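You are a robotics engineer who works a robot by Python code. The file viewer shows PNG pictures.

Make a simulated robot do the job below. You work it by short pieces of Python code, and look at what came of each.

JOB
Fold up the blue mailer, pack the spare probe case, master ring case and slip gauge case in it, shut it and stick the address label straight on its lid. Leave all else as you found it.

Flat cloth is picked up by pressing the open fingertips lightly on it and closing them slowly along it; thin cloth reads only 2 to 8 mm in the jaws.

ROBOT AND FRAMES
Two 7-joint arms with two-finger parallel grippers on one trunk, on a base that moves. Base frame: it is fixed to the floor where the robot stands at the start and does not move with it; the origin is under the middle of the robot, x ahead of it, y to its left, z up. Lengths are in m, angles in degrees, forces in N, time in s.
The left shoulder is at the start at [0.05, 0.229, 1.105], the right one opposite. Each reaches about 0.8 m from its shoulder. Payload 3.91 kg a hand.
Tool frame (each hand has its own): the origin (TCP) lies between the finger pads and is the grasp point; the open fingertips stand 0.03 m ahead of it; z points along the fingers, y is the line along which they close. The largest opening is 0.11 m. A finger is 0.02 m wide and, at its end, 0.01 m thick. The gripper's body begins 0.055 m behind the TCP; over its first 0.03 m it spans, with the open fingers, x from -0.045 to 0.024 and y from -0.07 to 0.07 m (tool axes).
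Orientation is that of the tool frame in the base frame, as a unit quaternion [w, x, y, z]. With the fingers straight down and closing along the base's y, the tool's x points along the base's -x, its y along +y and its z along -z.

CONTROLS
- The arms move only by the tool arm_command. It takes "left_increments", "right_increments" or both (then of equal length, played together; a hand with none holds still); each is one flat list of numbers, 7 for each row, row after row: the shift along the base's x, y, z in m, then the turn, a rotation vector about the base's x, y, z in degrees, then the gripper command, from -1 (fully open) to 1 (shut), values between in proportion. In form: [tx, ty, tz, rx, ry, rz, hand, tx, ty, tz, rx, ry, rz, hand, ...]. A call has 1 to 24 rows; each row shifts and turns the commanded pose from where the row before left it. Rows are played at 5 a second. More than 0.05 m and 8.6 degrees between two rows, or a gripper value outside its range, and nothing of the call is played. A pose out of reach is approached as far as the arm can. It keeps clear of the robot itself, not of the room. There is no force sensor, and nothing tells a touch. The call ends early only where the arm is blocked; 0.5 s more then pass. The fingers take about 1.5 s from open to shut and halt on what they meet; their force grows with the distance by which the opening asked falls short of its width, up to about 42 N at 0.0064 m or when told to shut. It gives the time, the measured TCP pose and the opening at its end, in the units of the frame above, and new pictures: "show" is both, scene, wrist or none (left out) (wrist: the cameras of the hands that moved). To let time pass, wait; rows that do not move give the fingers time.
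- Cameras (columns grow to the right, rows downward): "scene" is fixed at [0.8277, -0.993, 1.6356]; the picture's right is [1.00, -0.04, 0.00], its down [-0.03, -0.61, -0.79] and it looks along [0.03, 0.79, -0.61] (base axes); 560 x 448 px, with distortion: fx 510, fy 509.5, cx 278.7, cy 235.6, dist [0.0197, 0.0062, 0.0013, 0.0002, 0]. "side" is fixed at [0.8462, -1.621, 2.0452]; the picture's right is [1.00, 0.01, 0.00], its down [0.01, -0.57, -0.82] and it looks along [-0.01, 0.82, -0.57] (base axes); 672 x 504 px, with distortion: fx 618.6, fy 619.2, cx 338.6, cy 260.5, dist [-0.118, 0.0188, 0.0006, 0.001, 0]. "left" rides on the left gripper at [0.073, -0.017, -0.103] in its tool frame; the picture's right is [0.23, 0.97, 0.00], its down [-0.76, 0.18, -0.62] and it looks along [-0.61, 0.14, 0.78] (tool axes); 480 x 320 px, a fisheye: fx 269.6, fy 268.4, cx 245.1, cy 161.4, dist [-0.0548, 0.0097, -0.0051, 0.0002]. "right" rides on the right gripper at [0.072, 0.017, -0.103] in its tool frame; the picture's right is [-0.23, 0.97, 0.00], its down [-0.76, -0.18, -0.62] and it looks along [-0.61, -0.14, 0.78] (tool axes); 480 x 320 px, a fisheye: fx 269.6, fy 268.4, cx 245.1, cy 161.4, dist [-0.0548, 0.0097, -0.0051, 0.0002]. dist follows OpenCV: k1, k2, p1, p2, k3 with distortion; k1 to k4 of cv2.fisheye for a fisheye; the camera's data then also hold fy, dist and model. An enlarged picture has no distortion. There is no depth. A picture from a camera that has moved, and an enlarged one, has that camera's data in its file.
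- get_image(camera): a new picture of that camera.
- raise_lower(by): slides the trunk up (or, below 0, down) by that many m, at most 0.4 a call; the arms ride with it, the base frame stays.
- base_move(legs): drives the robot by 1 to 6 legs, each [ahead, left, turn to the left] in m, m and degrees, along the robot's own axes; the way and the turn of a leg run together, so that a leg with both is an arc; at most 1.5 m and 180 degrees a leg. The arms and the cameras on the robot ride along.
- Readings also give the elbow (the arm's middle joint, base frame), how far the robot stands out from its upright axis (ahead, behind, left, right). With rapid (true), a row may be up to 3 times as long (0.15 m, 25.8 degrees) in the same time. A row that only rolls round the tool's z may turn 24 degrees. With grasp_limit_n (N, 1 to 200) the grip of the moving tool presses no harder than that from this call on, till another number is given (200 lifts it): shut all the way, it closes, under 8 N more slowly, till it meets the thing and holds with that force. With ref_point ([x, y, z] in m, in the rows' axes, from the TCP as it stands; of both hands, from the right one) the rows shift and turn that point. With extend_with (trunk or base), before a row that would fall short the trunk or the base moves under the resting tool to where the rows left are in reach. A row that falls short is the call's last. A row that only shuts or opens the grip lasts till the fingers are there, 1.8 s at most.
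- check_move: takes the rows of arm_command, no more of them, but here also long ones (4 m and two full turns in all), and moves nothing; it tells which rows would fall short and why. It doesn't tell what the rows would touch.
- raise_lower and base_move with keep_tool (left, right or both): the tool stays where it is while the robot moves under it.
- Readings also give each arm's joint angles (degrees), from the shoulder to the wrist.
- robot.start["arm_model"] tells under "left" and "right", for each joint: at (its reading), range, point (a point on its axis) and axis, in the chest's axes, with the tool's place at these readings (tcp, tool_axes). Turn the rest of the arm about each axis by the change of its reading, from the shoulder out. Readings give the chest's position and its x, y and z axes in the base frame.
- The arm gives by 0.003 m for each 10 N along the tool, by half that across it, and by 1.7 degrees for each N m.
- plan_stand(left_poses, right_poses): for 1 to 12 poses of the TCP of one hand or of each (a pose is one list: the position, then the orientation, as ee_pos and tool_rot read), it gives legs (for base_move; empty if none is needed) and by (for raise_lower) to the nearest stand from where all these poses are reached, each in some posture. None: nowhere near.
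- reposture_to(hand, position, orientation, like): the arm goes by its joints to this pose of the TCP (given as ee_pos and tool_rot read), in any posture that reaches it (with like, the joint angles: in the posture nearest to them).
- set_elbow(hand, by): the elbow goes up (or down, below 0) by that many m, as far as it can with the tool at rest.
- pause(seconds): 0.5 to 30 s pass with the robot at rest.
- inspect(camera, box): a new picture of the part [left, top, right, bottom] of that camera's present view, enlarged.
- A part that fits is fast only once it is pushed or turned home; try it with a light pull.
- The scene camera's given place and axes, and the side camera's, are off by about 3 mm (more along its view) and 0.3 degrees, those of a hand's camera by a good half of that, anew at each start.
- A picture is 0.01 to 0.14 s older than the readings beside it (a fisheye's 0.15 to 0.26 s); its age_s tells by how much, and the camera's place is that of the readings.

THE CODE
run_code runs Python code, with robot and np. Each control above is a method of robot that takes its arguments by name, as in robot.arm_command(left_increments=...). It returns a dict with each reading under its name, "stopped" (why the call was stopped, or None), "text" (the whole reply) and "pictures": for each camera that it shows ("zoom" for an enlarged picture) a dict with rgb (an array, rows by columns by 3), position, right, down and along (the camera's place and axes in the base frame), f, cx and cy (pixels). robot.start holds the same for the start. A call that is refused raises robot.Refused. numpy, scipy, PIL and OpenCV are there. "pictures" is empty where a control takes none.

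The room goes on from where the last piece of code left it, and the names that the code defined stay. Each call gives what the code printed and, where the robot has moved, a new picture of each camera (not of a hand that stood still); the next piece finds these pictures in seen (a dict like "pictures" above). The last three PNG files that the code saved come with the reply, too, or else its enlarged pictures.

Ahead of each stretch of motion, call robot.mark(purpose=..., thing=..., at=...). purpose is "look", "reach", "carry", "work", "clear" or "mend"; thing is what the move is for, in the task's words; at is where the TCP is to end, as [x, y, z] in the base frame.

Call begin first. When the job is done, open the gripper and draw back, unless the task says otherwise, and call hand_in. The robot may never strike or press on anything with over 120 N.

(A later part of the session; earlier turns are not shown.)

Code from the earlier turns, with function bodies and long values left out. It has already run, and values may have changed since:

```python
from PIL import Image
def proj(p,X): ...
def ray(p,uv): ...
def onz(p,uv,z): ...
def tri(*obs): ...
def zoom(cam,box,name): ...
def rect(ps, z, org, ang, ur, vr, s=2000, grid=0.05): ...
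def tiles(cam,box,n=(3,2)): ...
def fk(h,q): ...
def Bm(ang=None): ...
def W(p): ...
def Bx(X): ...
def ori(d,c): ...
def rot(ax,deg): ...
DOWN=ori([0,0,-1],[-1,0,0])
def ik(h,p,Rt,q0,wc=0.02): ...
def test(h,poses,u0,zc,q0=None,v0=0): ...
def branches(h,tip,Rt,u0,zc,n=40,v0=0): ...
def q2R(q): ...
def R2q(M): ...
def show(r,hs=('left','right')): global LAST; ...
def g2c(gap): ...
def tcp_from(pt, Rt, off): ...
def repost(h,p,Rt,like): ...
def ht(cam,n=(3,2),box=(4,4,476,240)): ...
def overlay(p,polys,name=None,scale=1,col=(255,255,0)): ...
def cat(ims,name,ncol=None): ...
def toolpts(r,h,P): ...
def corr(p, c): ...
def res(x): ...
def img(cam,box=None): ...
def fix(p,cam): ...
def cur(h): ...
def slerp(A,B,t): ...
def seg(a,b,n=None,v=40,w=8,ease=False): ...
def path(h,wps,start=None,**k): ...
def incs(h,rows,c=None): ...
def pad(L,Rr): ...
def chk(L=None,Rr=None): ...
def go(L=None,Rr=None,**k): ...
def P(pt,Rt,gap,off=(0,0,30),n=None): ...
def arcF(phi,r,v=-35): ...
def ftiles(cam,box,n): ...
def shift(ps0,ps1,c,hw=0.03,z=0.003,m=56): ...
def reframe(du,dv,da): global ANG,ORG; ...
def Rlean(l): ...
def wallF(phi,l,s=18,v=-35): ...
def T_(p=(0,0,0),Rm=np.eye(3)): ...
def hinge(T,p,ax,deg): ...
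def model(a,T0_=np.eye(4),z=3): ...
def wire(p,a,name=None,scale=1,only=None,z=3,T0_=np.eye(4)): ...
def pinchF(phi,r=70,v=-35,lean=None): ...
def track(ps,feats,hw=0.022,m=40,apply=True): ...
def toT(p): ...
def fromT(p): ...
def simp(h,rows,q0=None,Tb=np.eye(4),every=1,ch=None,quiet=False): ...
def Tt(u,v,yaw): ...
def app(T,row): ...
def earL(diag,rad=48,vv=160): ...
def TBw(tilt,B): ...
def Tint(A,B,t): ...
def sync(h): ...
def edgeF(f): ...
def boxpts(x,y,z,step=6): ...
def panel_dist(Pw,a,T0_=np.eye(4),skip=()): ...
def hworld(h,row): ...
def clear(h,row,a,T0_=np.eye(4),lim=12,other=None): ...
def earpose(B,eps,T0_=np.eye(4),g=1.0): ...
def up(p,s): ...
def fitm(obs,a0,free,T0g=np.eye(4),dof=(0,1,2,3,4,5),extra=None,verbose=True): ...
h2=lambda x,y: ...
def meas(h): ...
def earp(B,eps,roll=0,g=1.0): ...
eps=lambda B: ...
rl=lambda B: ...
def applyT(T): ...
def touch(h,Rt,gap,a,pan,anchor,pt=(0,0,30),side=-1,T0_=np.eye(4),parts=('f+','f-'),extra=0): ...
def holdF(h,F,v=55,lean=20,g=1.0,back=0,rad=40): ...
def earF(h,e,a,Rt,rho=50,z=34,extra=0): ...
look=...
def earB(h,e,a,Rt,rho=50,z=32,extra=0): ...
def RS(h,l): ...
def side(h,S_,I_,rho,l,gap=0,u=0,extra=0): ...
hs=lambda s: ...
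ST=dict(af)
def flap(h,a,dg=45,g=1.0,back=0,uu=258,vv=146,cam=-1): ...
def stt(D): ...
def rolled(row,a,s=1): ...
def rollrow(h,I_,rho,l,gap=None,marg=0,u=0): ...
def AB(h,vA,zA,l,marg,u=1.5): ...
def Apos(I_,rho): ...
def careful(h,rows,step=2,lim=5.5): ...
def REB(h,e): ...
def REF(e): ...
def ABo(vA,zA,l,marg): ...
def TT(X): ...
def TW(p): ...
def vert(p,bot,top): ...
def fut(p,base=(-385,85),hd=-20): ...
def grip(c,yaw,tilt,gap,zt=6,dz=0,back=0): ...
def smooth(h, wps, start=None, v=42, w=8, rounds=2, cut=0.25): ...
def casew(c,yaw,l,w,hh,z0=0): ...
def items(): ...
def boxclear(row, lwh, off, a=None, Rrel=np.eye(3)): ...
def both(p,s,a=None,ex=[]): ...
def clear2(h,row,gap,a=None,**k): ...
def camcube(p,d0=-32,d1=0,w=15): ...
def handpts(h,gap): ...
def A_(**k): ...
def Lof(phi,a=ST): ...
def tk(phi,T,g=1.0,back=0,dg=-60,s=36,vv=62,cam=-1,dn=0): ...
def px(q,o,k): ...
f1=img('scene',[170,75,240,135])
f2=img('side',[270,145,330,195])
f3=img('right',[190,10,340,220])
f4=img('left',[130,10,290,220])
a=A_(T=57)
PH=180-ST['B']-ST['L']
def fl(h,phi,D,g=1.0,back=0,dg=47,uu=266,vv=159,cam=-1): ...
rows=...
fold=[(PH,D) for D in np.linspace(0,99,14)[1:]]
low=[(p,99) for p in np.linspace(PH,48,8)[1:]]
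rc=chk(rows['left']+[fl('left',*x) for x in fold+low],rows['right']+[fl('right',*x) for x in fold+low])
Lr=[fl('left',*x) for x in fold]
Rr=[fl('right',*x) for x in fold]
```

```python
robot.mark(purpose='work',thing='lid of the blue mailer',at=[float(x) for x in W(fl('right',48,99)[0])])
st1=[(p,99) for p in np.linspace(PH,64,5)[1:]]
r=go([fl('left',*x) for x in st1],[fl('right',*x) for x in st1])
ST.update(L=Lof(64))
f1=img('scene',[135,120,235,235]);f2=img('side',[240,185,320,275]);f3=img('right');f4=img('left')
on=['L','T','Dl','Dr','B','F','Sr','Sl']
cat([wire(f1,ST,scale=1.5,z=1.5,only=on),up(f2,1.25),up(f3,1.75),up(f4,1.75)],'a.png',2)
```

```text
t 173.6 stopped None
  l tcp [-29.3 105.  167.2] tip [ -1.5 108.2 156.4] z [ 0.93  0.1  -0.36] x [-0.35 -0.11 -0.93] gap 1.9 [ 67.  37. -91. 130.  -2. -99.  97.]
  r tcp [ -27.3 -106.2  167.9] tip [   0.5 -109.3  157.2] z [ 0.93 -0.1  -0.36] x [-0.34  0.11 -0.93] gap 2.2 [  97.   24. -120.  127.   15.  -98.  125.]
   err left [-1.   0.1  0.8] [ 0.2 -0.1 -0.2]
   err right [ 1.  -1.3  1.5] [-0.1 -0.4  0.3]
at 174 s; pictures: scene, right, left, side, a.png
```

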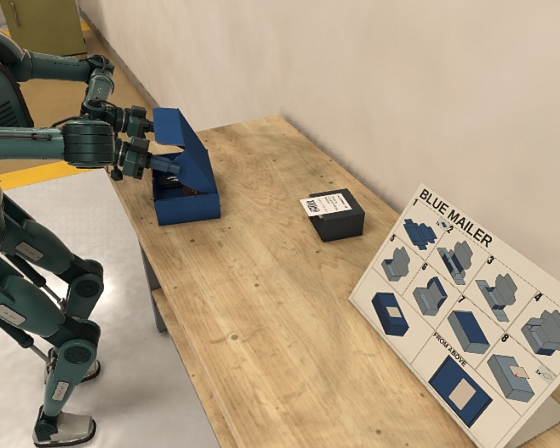

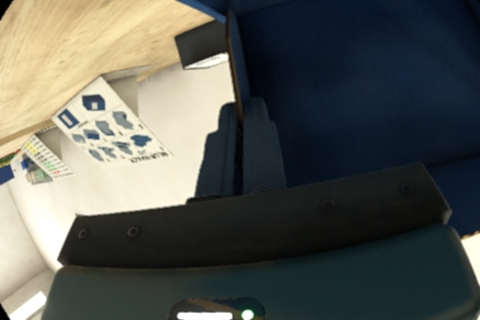

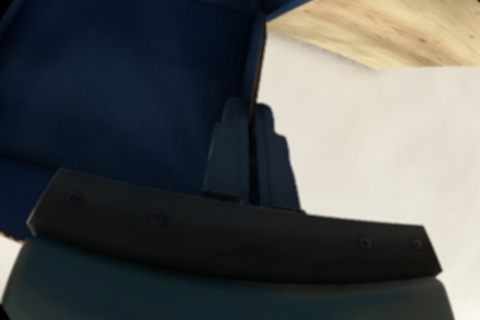

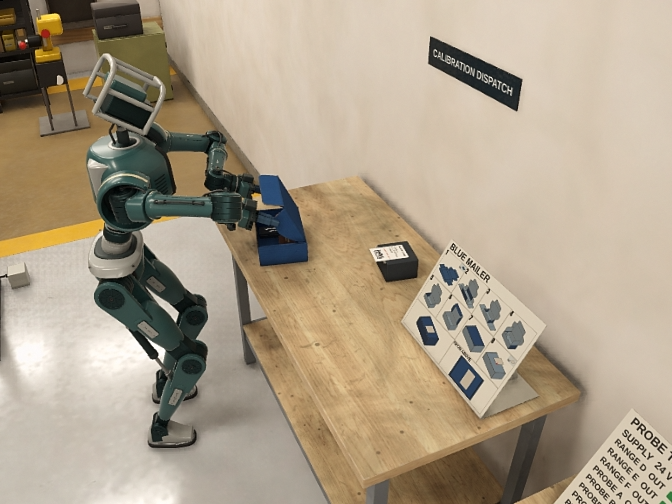

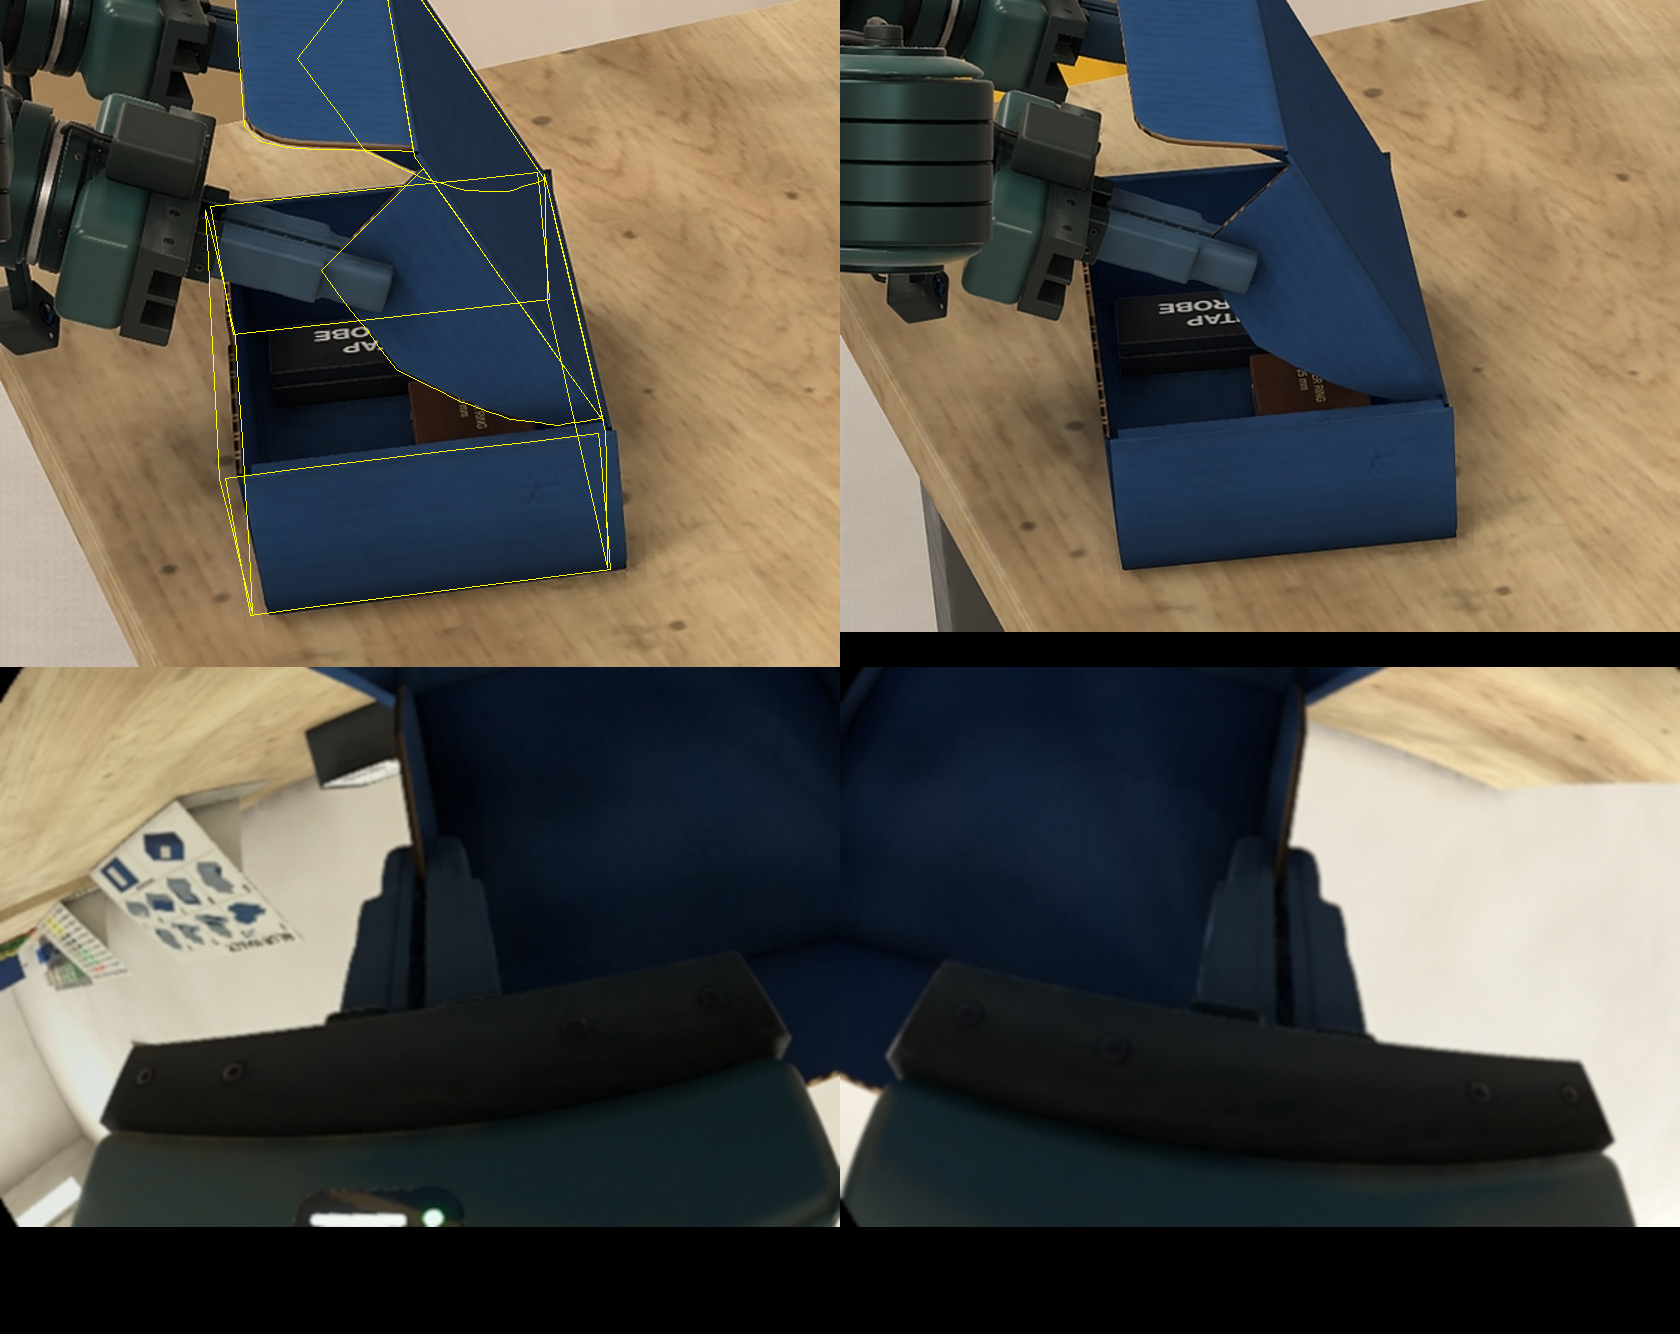

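```python
g1=img('scene',[190,178,230,208]);g2=img('side',[283,228,318,254]);g3=img('right',[170,0,290,80]);g4=img('left',[210,0,330,80])
def br(p,s,g=0.6): 
    a=(np.asarray(p['rgb'])/255.)**g*255;return Image.fromarray(a.astype(np.uint8)).resize((int(a.shape[1]*s),int(a.shape[0]*s)),Image.BICUBIC)
cat([br(g1,1.5),br(g2,1.25),br(g3,1.75),br(g4,1.75)],'a.png',2)
```

```text
at 174 s; pictures: a.png
```

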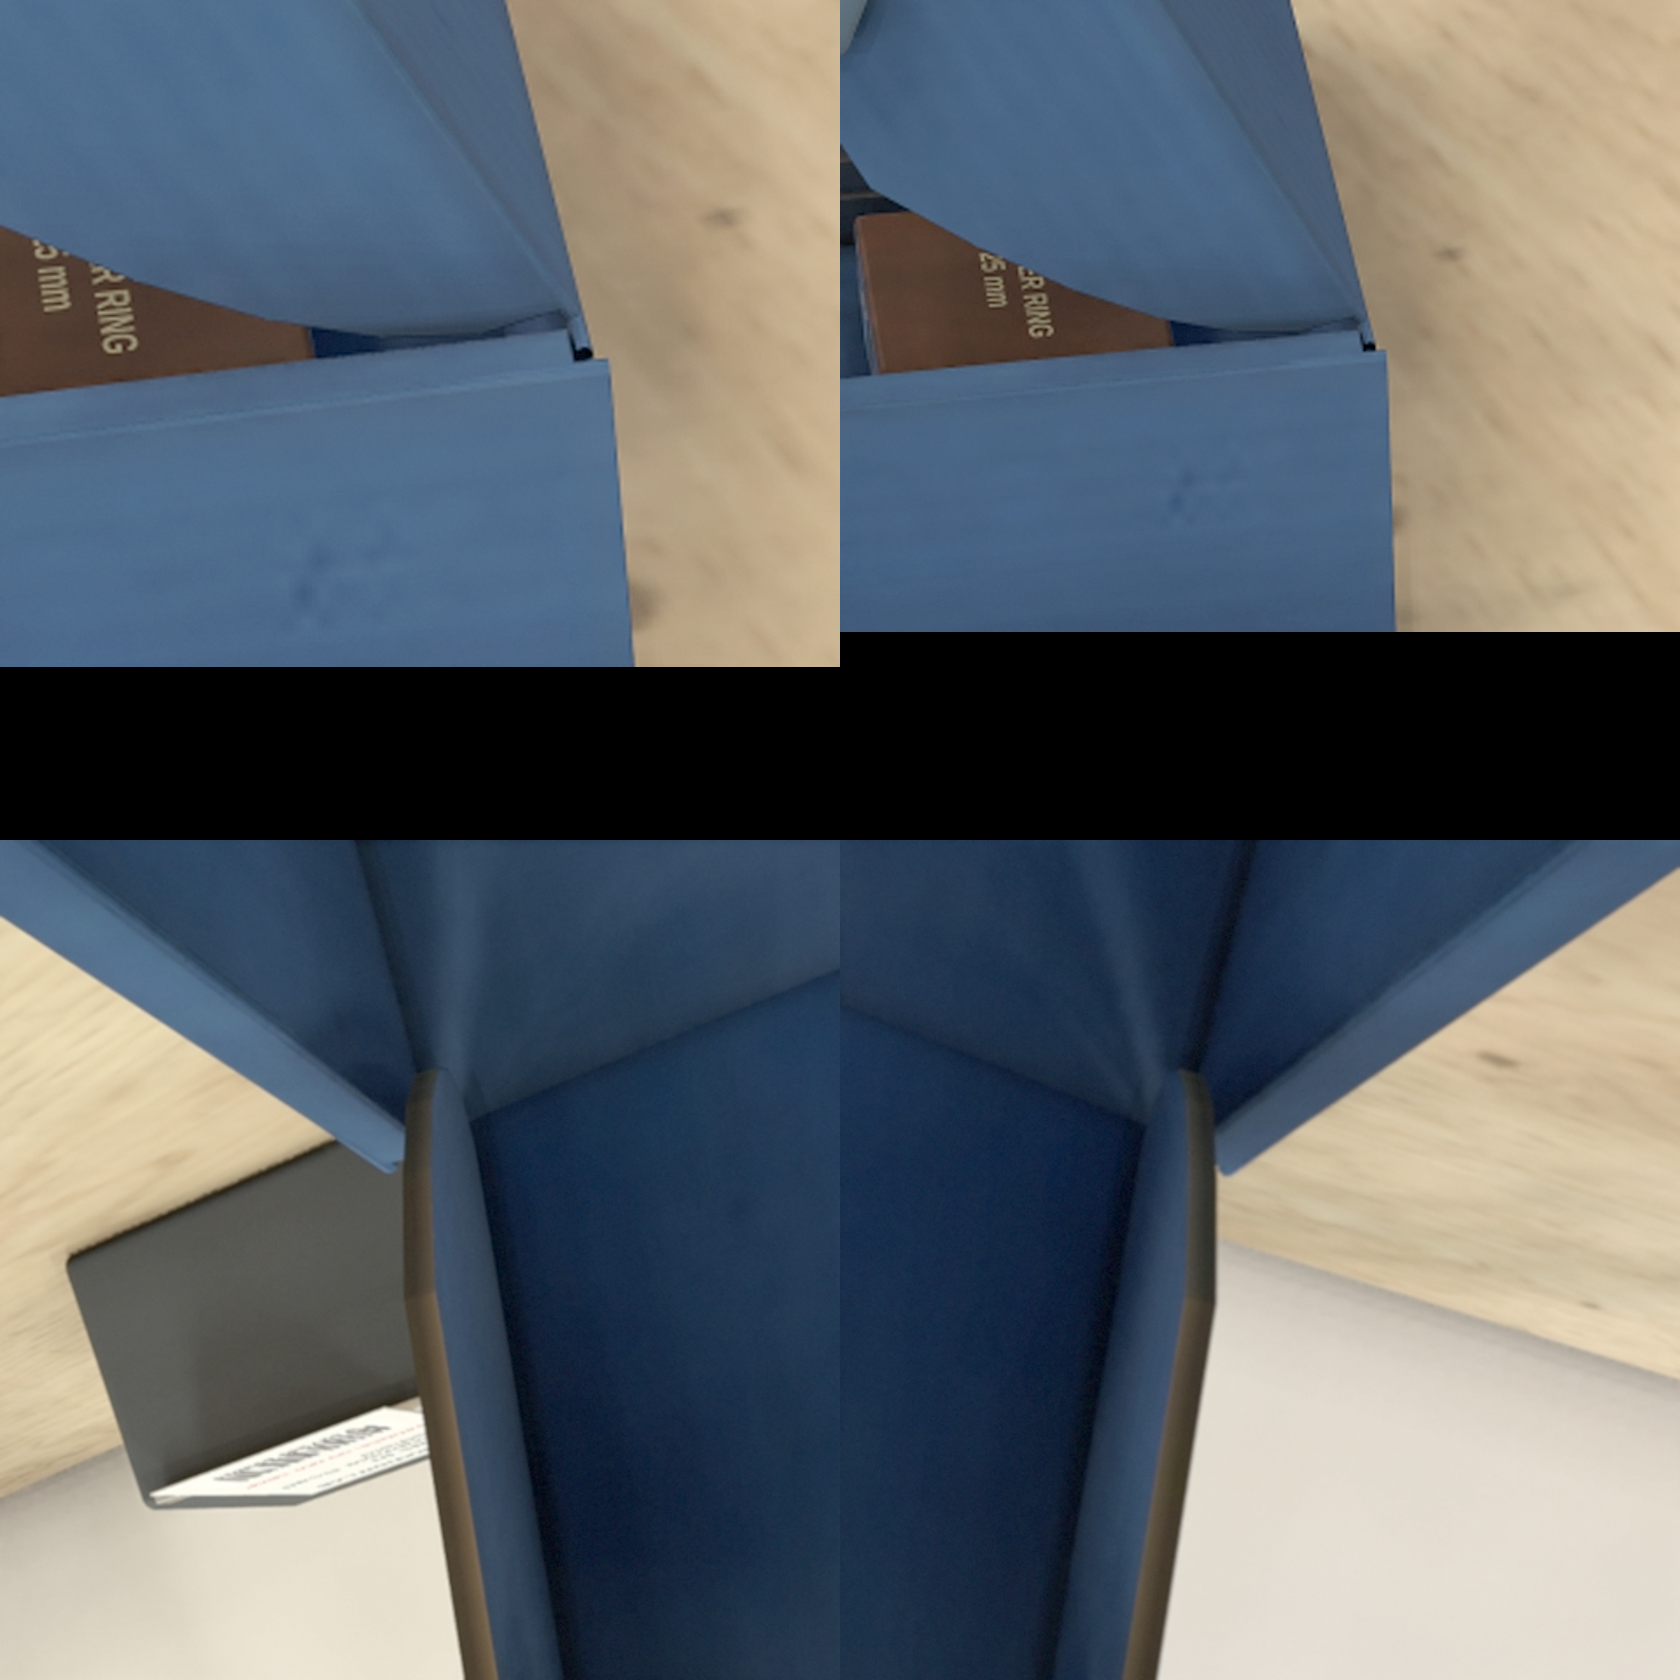

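```python
st2=[(57,99),(50,97),(44,94)]
for x in st2: print([c for c in clear('left',fl('left',*x),A_(L=Lof(x[0]),Dl=x[1],Dr=x[1]),lim=30) if '-Dl' not in c or c[0]!='f'])
Lr=[fl('left',*x) for x in st2];Rr=[fl('right',*x) for x in st2]
assert 'every row' in chk(Lr,Rr)['text']
r=go(Lr,Rr)
ST.update(L=Lof(44),Dl=94,Dr=94)
f1=img('scene',[135,120,235,235]);f2=img('side',[240,185,320,275]);f3=img('right');f4=img('left')
cat([br(f1,1.5,.8),br(f2,1.25,.8),br(f3,1.75,.7),br(f4,1.75,.7)],'a.png',2)
```

```text
['body-T 15']
['body-T 17']
['body-F 28', 'body-T 21', 'cam-table 20']
check 3 rows: every row is in reach
t 174.6 stopped None
  l tcp [-51.7 111.8 120.7] tip [-21.8 113.1 120.2] z [ 1.    0.04 -0.02] x [-0.02 -0.05 -1.  ] gap 1.9 [  60.   37. -109.  124.  -38.  -99.  107.]
  r tcp [ -50.6 -110.7  123.4] tip [ -20.6 -112.   123. ] z [ 1.   -0.04 -0.01] x [-0.01  0.05 -1.  ] gap 2.2 [  85.   19. -134.  122.  -16. -112.  131.]
   err left [ 0.8  1.3 -0.7] [ 0.3 -0.  -0.2]
   err right [ 1.9 -0.2  2. ] [ 0.  -0.3  0.3]
at 175 s; pictures: scene, right, left, side, a.png
```

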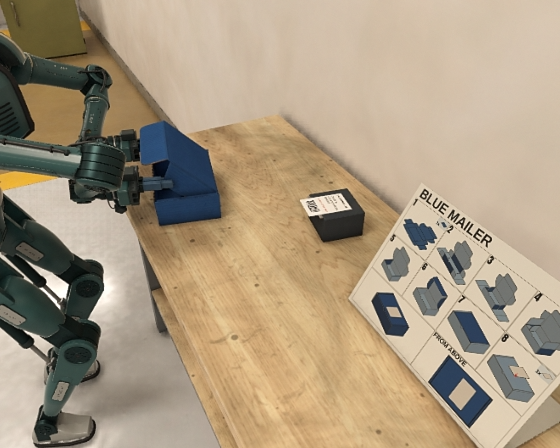

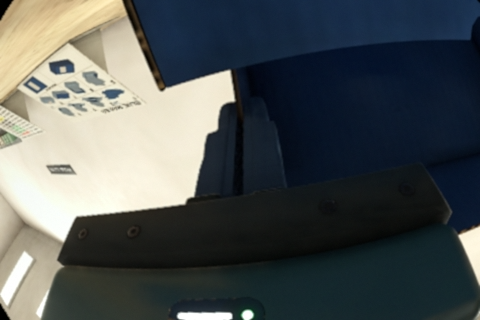

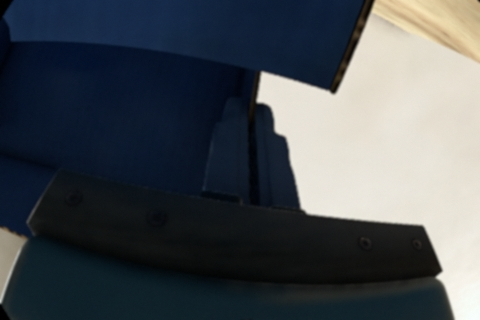

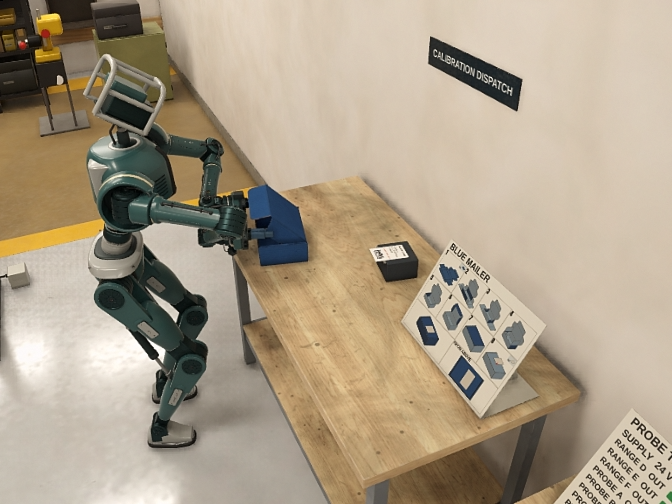

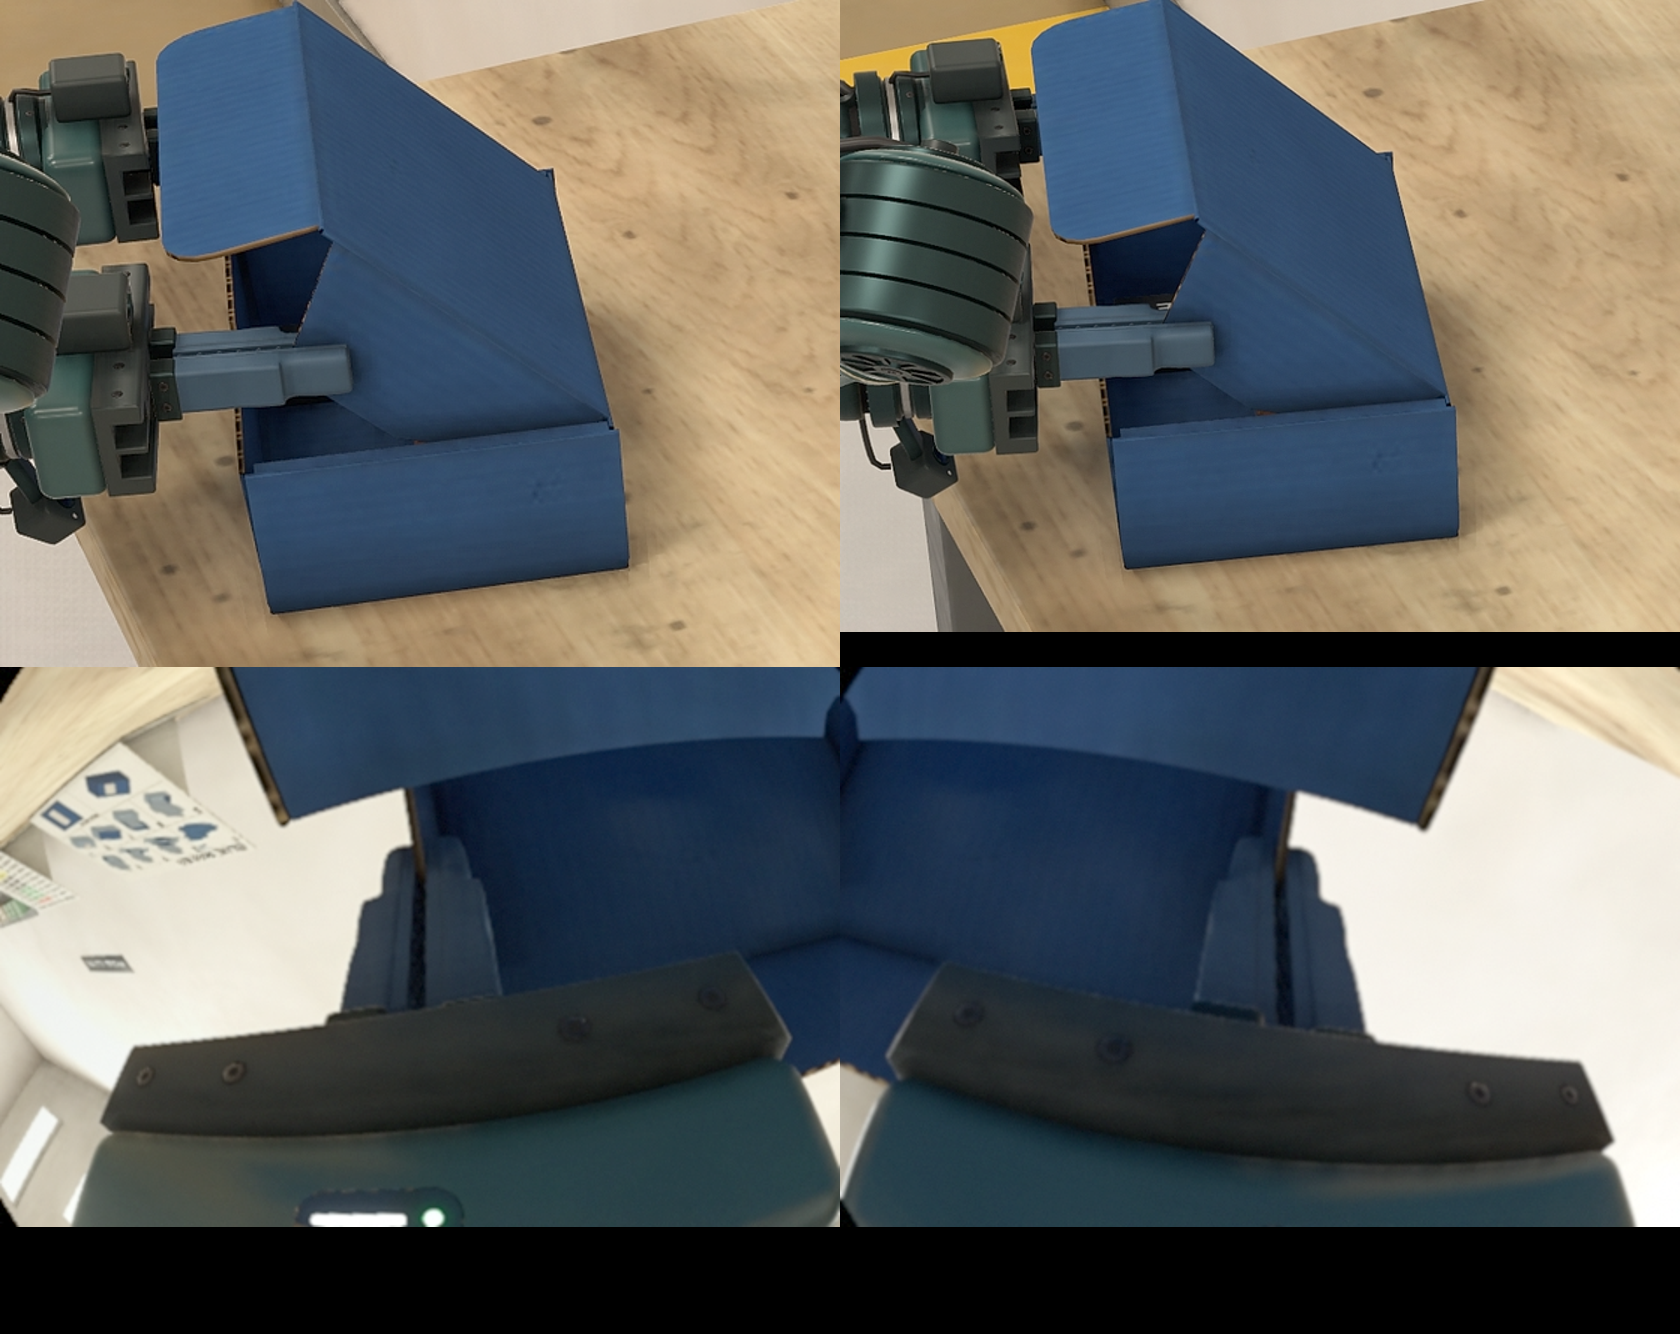

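```python
obs=[(f1,'base',(-83,-127,1),px((272,613),(0,0),1.5)),(f1,'base',(83,-127,1),px((629,567),(0,0),1.5)),
(f1,'base',(-83,-127,78.5),px((245,474),(0,0),1.5)),(f1,'base',(83,-127,78.5),px((618,430),(0,0),1.5)),
(f1,'B',(157,124,0),px((553,170),(0,0),1.5)),(f1,'L',(316,-115,0.5),px((322,229),(0,0),1.5)),(f1,'L',(316,115,0.5),px((295,2),(0,0),1.5)),(f1,'T',(385,-91,0),px((162,238),(0,0),1.5)),(f1,'T',(385,91,0),px((157,62),(0,0),1.5)),
(f2,'base',(-83,-127,1),px((1125,568),(840,0),1.25)),(f2,'base',(83,-127,1),px((1459,536),(840,0),1.25)),
(f2,'base',(-83,-127,78.5),px((1112,440),(840,0),1.25)),(f2,'base',(83,-127,78.5),px((1455,405),(840,0),1.25)),
(f2,'B',(157,124,0),px((1391,153),(840,0),1.25)),(f2,'L',(316,-115,0.5),px((1196,217),(840,0),1.25)),(f2,'T',(385,-91,0),px((1050,225),(840,0),1.25)),(f2,'T',(385,91,0),px((1032,52),(840,0),1.25)),
(f3,'F',(-156.7,-124,0),px((288,822),(0,667),1.75)),(f4,'F',(-156.7,124,0),px((1421,827),(840,667),1.75)),(f1,'F',(-156.7,-124,1.5),px((241,471),(0,0),1.5))]
T,a=fitm(obs,ST,['L','F','B','T'],dof=(0,1,5))
T2,a2=fitm(obs,ST,['L','F','B','T'])
cat([wire(f1,a,scale=1.5,z=1.5,only=on,T0_=T),wire(f2,a,scale=1.25,z=1.5,only=on,T0_=T),wire(f3,a,scale=1.75,z=1.5,only=on,T0_=T),wire(f4,a,scale=1.75,z=1.5,only=on,T0_=T)],'a.png',2)
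```

```text
pos [9.4 1.8 0. ] rot [ 0.    0.   -0.05] {'F': 87.5, 'B': 91.8, 'L': 44.2, 'EBl': 90.0, 'EFr': 90.0, 'EBr': 90.0, 'Dr': 94.0, 'Dl': 94.0, 'Sr': 90.0, 'Ir': 180.0, 'EFl': 90.0, 'Sl': 90.0, 'Il': 180.0, 'T': 54.8} res [0.6 0.5 0.6 0.8 1.2 0.9 1.6 3.2 1.4 1.  0.2 1.4 0.2 0.9 1.  1.6 2.6 1.5
 0.7 1.2]
pos [9.6 1.  0.2] rot [-0.19 -0.34 -0.06] {'F': 87.6, 'B': 91.5, 'L': 44.4, 'EBl': 90.0, 'EFr': 90.0, 'EBr': 90.0, 'Dr': 94.0, 'Dl': 94.0, 'Sr': 90.0, 'Ir': 180.0, 'EFl': 90.0, 'Sl': 90.0, 'Il': 180.0, 'T': 54.8} res [0.5 0.9 0.3 1.3 1.  0.5 1.4 2.9 1.1 1.  0.5 1.2 0.6 0.9 0.5 1.5 2.3 1.4
 0.2 1.4]
at 175 s; pictures: a.png
```

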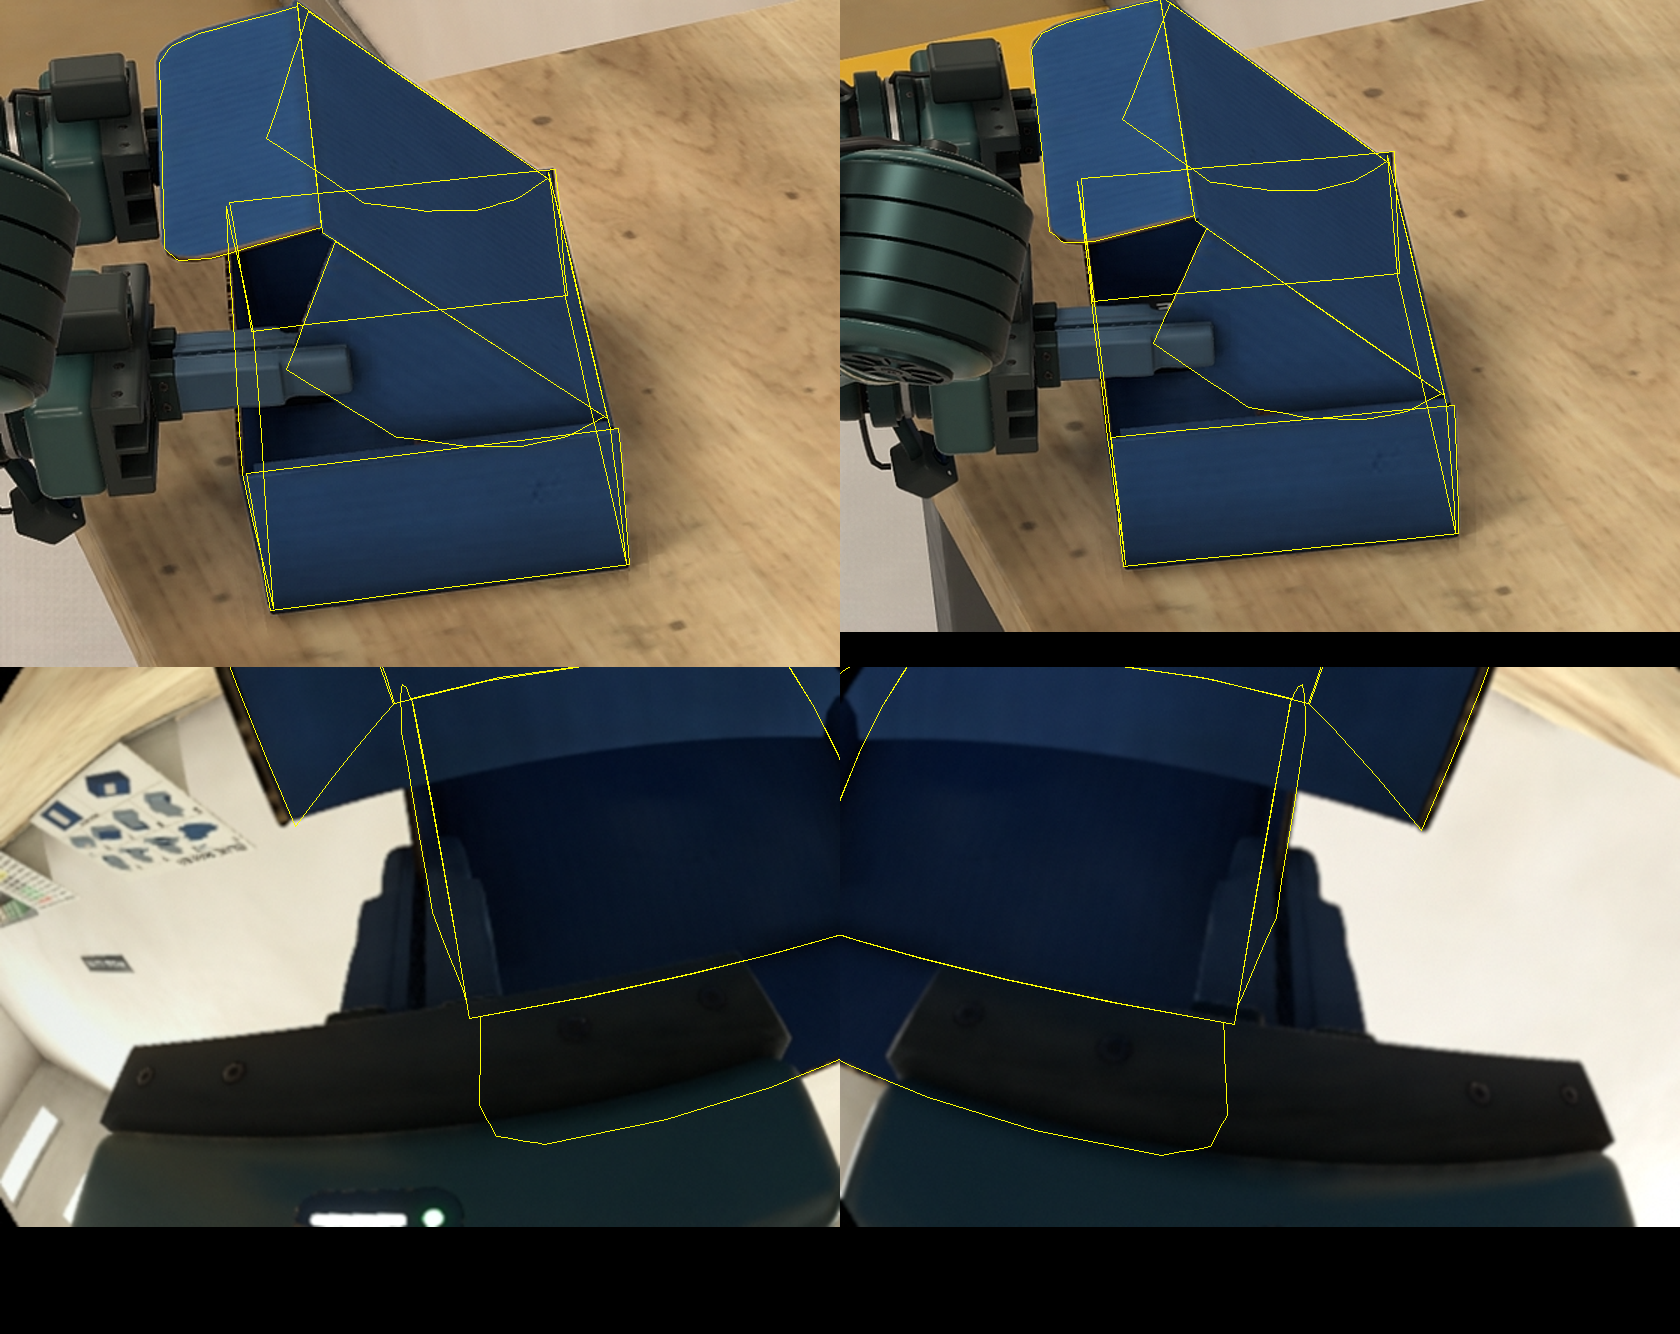

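```python
applyT(T);ST.update(F=87.5,B=91.8,L=44.2,T=55,Dl=89.5,Dr=89.5)
def Lof(phi,a=None): return 180-(a or ST)['B']-phi
def corners(gap):
    g=gap/2;return np.array([[x,s*y,29.3] for x in(-9.3,9.3) for s in(-1,1) for y in(g+0.5,g+9.3)])
def onpanel(Tp,pt,Rt,gap,off=0,low=False,keepv=True):
    # hand pose whose foremost fingertip corner lies 'off' outside the panel's outer face at flat point pt
    n=-Tp[:3,2];X=(Tp@np.r_[pt,0,1])[:3];C=corners(gap)@Rt.T;d=C@n
    near=C[d<d.min()+0.3].mean(0)
    if low:
        k=np.argsort(C[:,2]+0.3*d)[0];near=C[k]+n*(d.min()-d[k])
    return (X+n*off-near,Rt,g2c(gap))
RP=rot('v',-8)@DOWN
def onlid(phi,r=135,v=0,off=0,Rt=None,gap=40): return onpanel(model(A_(L=Lof(phi)))['L'][0],(157+r,v),RP if Rt is None else Rt,gap,off)
RL=rot('z',-30)@rot('v',-80)@DOWN
def ontuck(phi,T,s=52,v=8,off=0,Rt=None): return onpanel(model(A_(L=Lof(phi),T=T))['T'][0],(316+s,v),RL if Rt is None else Rt,0,off,low=True)
c=cur('right');z=c[1][:,2]
R0=[(c[0]+[0,-2,0],c[1],g2c(16)),(c[0]+[0,-5,0],c[1],g2c(26)),(c[0]-18*z+[0,-5,0],c[1],g2c(26)),(c[0]-42*z+[0,-8,2],rot('z',3)@rot('v',3)@c[1],g2c(26))]
Rm1=rot('z',10)@rot('v',-68)@DOWN;Rm2=rot('z',6)@rot('v',-38)@DOWN
Rr=R0+smooth('right',[P((-78,-160,135),Rm1,20),P((-55,-160,222),Rm2,24),onlid(44,off=42,v=-25),onlid(44,off=14)],start=R0[-1],v=40,w=8.2)+[onlid(44,off=4),onlid(44,off=0)]
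for i,row in enumerate(Rr): print(i,np.round(row[0]+30*row[1][:,2]),clear('right',row,ST,lim=20,other=cur('left')))
simp('right',Rr,every=2);rc=chk(None,Rr)
```

```text
0 [ -32. -116.  121.] ['f+-Dr 6', 'f--Dr 5', 'hands 68']
1 [ -32. -119.  121.] ['f+-Dr 8', 'f--Dr 13', 'hands 71']
2 [ -50. -118.  121.] ['f+-Dr 8', 'f--Dr 13', 'hands 71']
3 [ -74. -118.  122.] ['f+-Dr 17', 'hands 78']
4 [ -75. -134.  127.] ['f+-Dr 18', 'hands 101']
5 [ -75. -148.  135.] ['hands 122']
6 [ -73. -157.  149.] ['hands 134']
7 [ -68. -160.  170.] ['hands 143']
8 [ -61. -158.  192.] ['hands 153']
9 [ -51. -147.  206.] ['hands 157']
10 [ -36. -127.  213.] ['hands 154']
11 [-19. -98. 212.] ['hands 147']
12 [ -2. -65. 207.] ['hands 135']
13 [ 13. -31. 200.] ['hands 126']
14 [  2.   0. 182.] ['f+-L 13', 'f--L 13', 'hands 88']
15 [ -5.   0. 175.] ['f+-L 3', 'f+-T 18', 'f--L 3', 'f--T 18', 'hands 83']
16 [ -7.   0. 172.] ['f+-L 0', 'f+-T 15', 'f--L 0', 'f--T 15', 'hands 81']
  0 e 0 0 [  78.   25. -127.  123.  -24. -110.  122.] elbow [-176. -358.  269.]
  2 e 0 0 [  63.   32. -113.  125.  -37. -106.  108.] elbow [-216. -391.  211.]
  4 e 0 0 [  57.   44. -104.  138.  -32.  -93.   98.] elbow [-260. -446.  211.]
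  6 e 9 0 [ 64.  54. -91. 144.  -1. -82.  87.] elbow [-279. -483.  255.]
  7 e 6 1 [ 70.  54. -83. 144.  22. -84.  81.] elbow [-270. -484.  278.]
  8 e 0 0 [ 78.  52. -78. 141.  40. -88.  78.] elbow [-254. -476.  302.]
  10 e 0 0 [ 89.  40. -78. 123.  65. -93.  75.] elbow [-206. -428.  344.]
  12 e 0 0 [ 95.  23. -83.  97.  80. -93.  71.] elbow [-165. -349.  372.]
  14 e 0 0 [ 97.   9. -89.  80.  88. -91.  70.] elbow [-148. -275.  379.]
  16 e 0 0 [ 98.  10. -92.  83.  91. -88.  72.] elbow [-150. -279.  386.]
check 17 rows: right hand would fall short: row 7, 8 (row 7: joint 4 at its end (1 is at the shoulder); short by 0.014 m and 5.0 degrees; another posture of the arm reaches the last pose; with extend_with the robot looks for a place from which the rows are in reach)
at 175 s; pictures: scene, side
```

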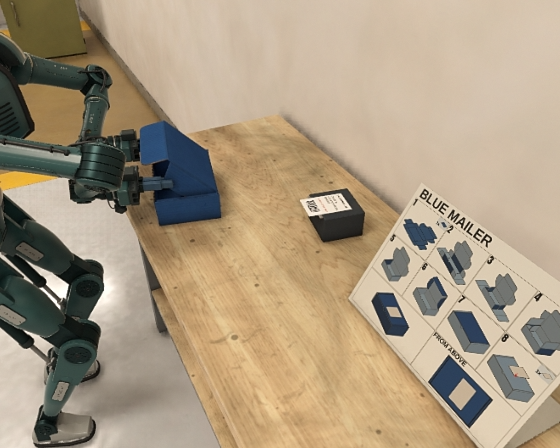

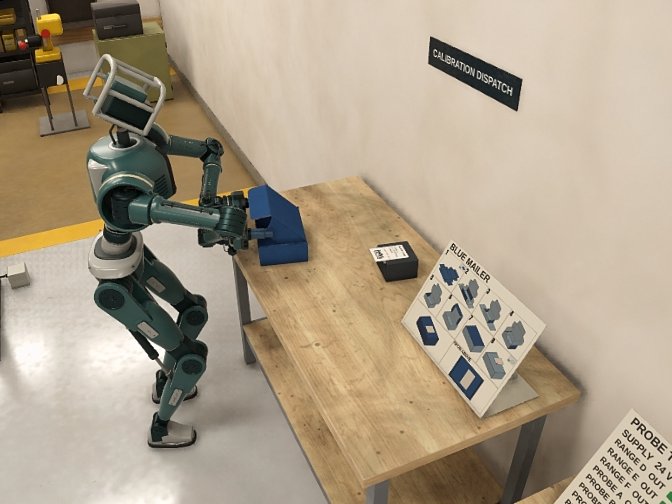

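```python
R0=[(c[0]+[0,-2,0],c[1],g2c(16)),(c[0]+[0,-5,0],c[1],g2c(26)),(c[0]-18*z+[0,-5,0],c[1],g2c(26)),(c[0]-40*z+[0,-9,0],rot('z',2)@rot('v',2)@c[1],g2c(26))]
Rm1=rot('z',2)@rot('v',-70)@DOWN;Rm2=rot('z',2)@rot('v',-40)@DOWN
Rr=R0+smooth('right',[P((-66,-175,122),Rm1,20),P((-25,-180,205),Rm2,24),onlid(44,off=40,v=-40),onlid(44,off=14)],start=R0[-1],v=42,w=8.3)+[onlid(44,off=4),onlid(44,off=0)]
for i,row in enumerate(Rr): print(i,np.round(row[0]+30*row[1][:,2]),clear('right',row,ST,lim=24,other=cur('left')))
simp('right',Rr,every=2);rc=chk(None,Rr)
```

```text
0 [ -32. -116.  121.] ['f+-Dr 6', 'f--Dr 5', 'body-T 23', 'cam-table 21', 'hands 68']
1 [ -32. -119.  121.] ['f+-Dr 8', 'f--Dr 13', 'body-T 23', 'cam-table 21', 'hands 71']
2 [ -50. -118.  121.] ['f+-Dr 8', 'f--Dr 13', 'cam-table 21', 'hands 71']
3 [ -72. -120.  121.] ['f+-Dr 14', 'f--Dr 20', 'hands 78']
4 [ -69. -145.  121.] ['f+-Dr 12', 'hands 106']
5 [ -64. -165.  127.] ['hands 129']
6 [ -56. -174.  141.] ['hands 140']
7 [ -46. -177.  161.] ['hands 149']
8 [ -35. -175.  180.] ['hands 157']
9 [ -24. -162.  193.] ['f+-Dr 24', 'hands 158']
10 [ -13. -140.  200.] ['f+-L 13', 'f+-T 16', 'f+-Dr 15', 'hands 154']
11 [  -2. -110.  202.] ['f+-L 23', 'hands 148']
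12 [  8. -74. 200.] ['hands 145']
13 [ 14. -35. 196.] ['hands 127']
14 [  2.   0. 182.] ['f+-L 13', 'f--L 13', 'hands 88']
15 [ -5.   0. 175.] ['f+-L 3', 'f+-T 18', 'f--L 3', 'f--T 18', 'hands 83']
16 [ -7.   0. 172.] ['f+-L 0', 'f+-T 15', 'f--L 0', 'f--T 15', 'hands 81']
  0 e 0 0 [  78.   25. -127.  123.  -24. -110.  122.] elbow [-176. -358.  269.]
  2 e 0 0 [  63.   32. -113.  125.  -37. -106.  108.] elbow [-216. -391.  211.]
  4 e 0 0 [  56.   44. -103.  136.  -32.  -95.   98.] elbow [-262. -444.  205.]
  6 e 0 0 [ 63.  53. -91. 142.  -1. -87.  89.] elbow [-276. -480.  252.]
  8 e 0 0 [ 77.  52. -80. 136.  37. -88.  80.] elbow [-253. -474.  299.]
  10 e 0 0 [ 87.  40. -78. 119.  62. -91.  74.] elbow [-207. -429.  336.]
  12 e 0 0 [ 94.  24. -83.  95.  79. -93.  70.] elbow [-165. -350.  366.]
  14 e 0 0 [ 96.   9. -88.  80.  88. -91.  70.] elbow [-148. -275.  377.]
  16 e 0 0 [ 98.  10. -92.  83.  90. -88.  72.] elbow [-150. -279.  385.]
check 17 rows: every row is in reach
at 175 s; pictures: scene, side
```

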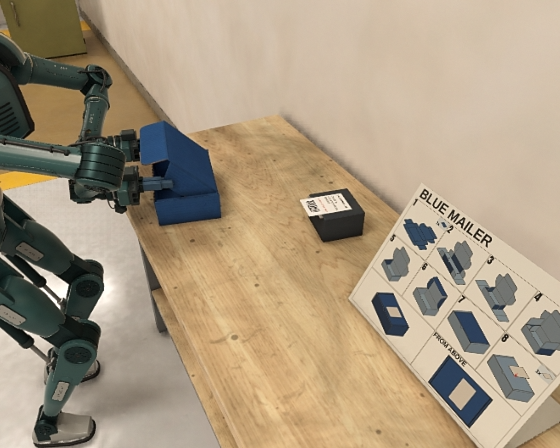

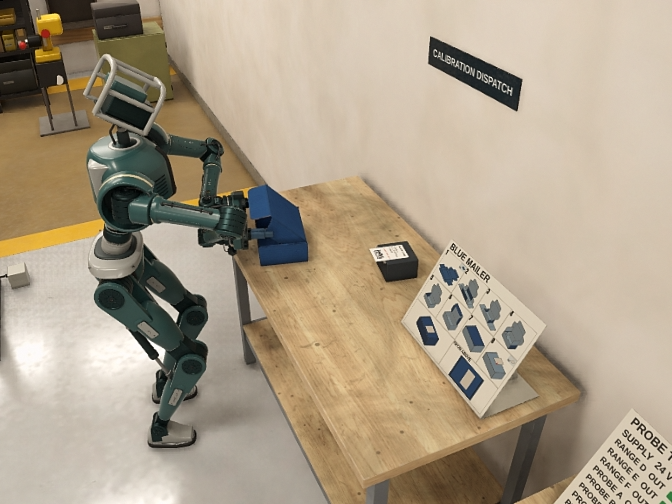

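```python
Rr=R0+smooth('right',[P((-67,-175,122),Rm1,20),P((-25,-182,216),Rm2,24),onlid(44,off=44,v=-40),onlid(44,off=14)],start=R0[-1],v=42,w=8.3)+[onlid(44,off=4),onlid(44,off=0.5)]
assert 'every row' in chk(None,Rr)['text']
robot.mark(purpose='reach',thing='lid of the blue mailer',at=[float(x) for x in W(Rr[-1][0])])
r=go(None,Rr)
def four(a=None,sb=[125,105,245,235],db=[232,175,328,275],g=0.8):
    global f1,f2,f3,f4
    a=a or ST
    f1=img('scene',sb);f2=img('side',db);f3=img('right');f4=img('left')
    cat([wire(f1,a,scale=1.5,z=1.5,only=on),br(f2,1.25,g),wire(f3,a,scale=1.75,z=1.5,only=on),br(f4,1.75,.7)],'a.png',2)
four()
```

```text
check 17 rows: every row is in reach
t 178.4 stopped None
  l tcp [-61.6 109.6 120.6] tip [-31.6 111.2 120.1] z [ 1.    0.05 -0.02] x [-0.01 -0.05 -1.  ] gap 1.9 [  60.   37. -109.  125.  -38.  -99.  107.]
  r tcp [ -8.6  -1.5 201.9] tip [ -4.5  -1.7 172.2] z [ 0.14 -0.   -0.99] x [-0.99  0.   -0.14] gap 39.5 [100.  10. -95.  81.  93. -86.  72.]
   err right [ 2.7 -1.5 -0.4] [-0.2  0.2 -0.2]
at 178 s; pictures: scene, right, side, a.png
```

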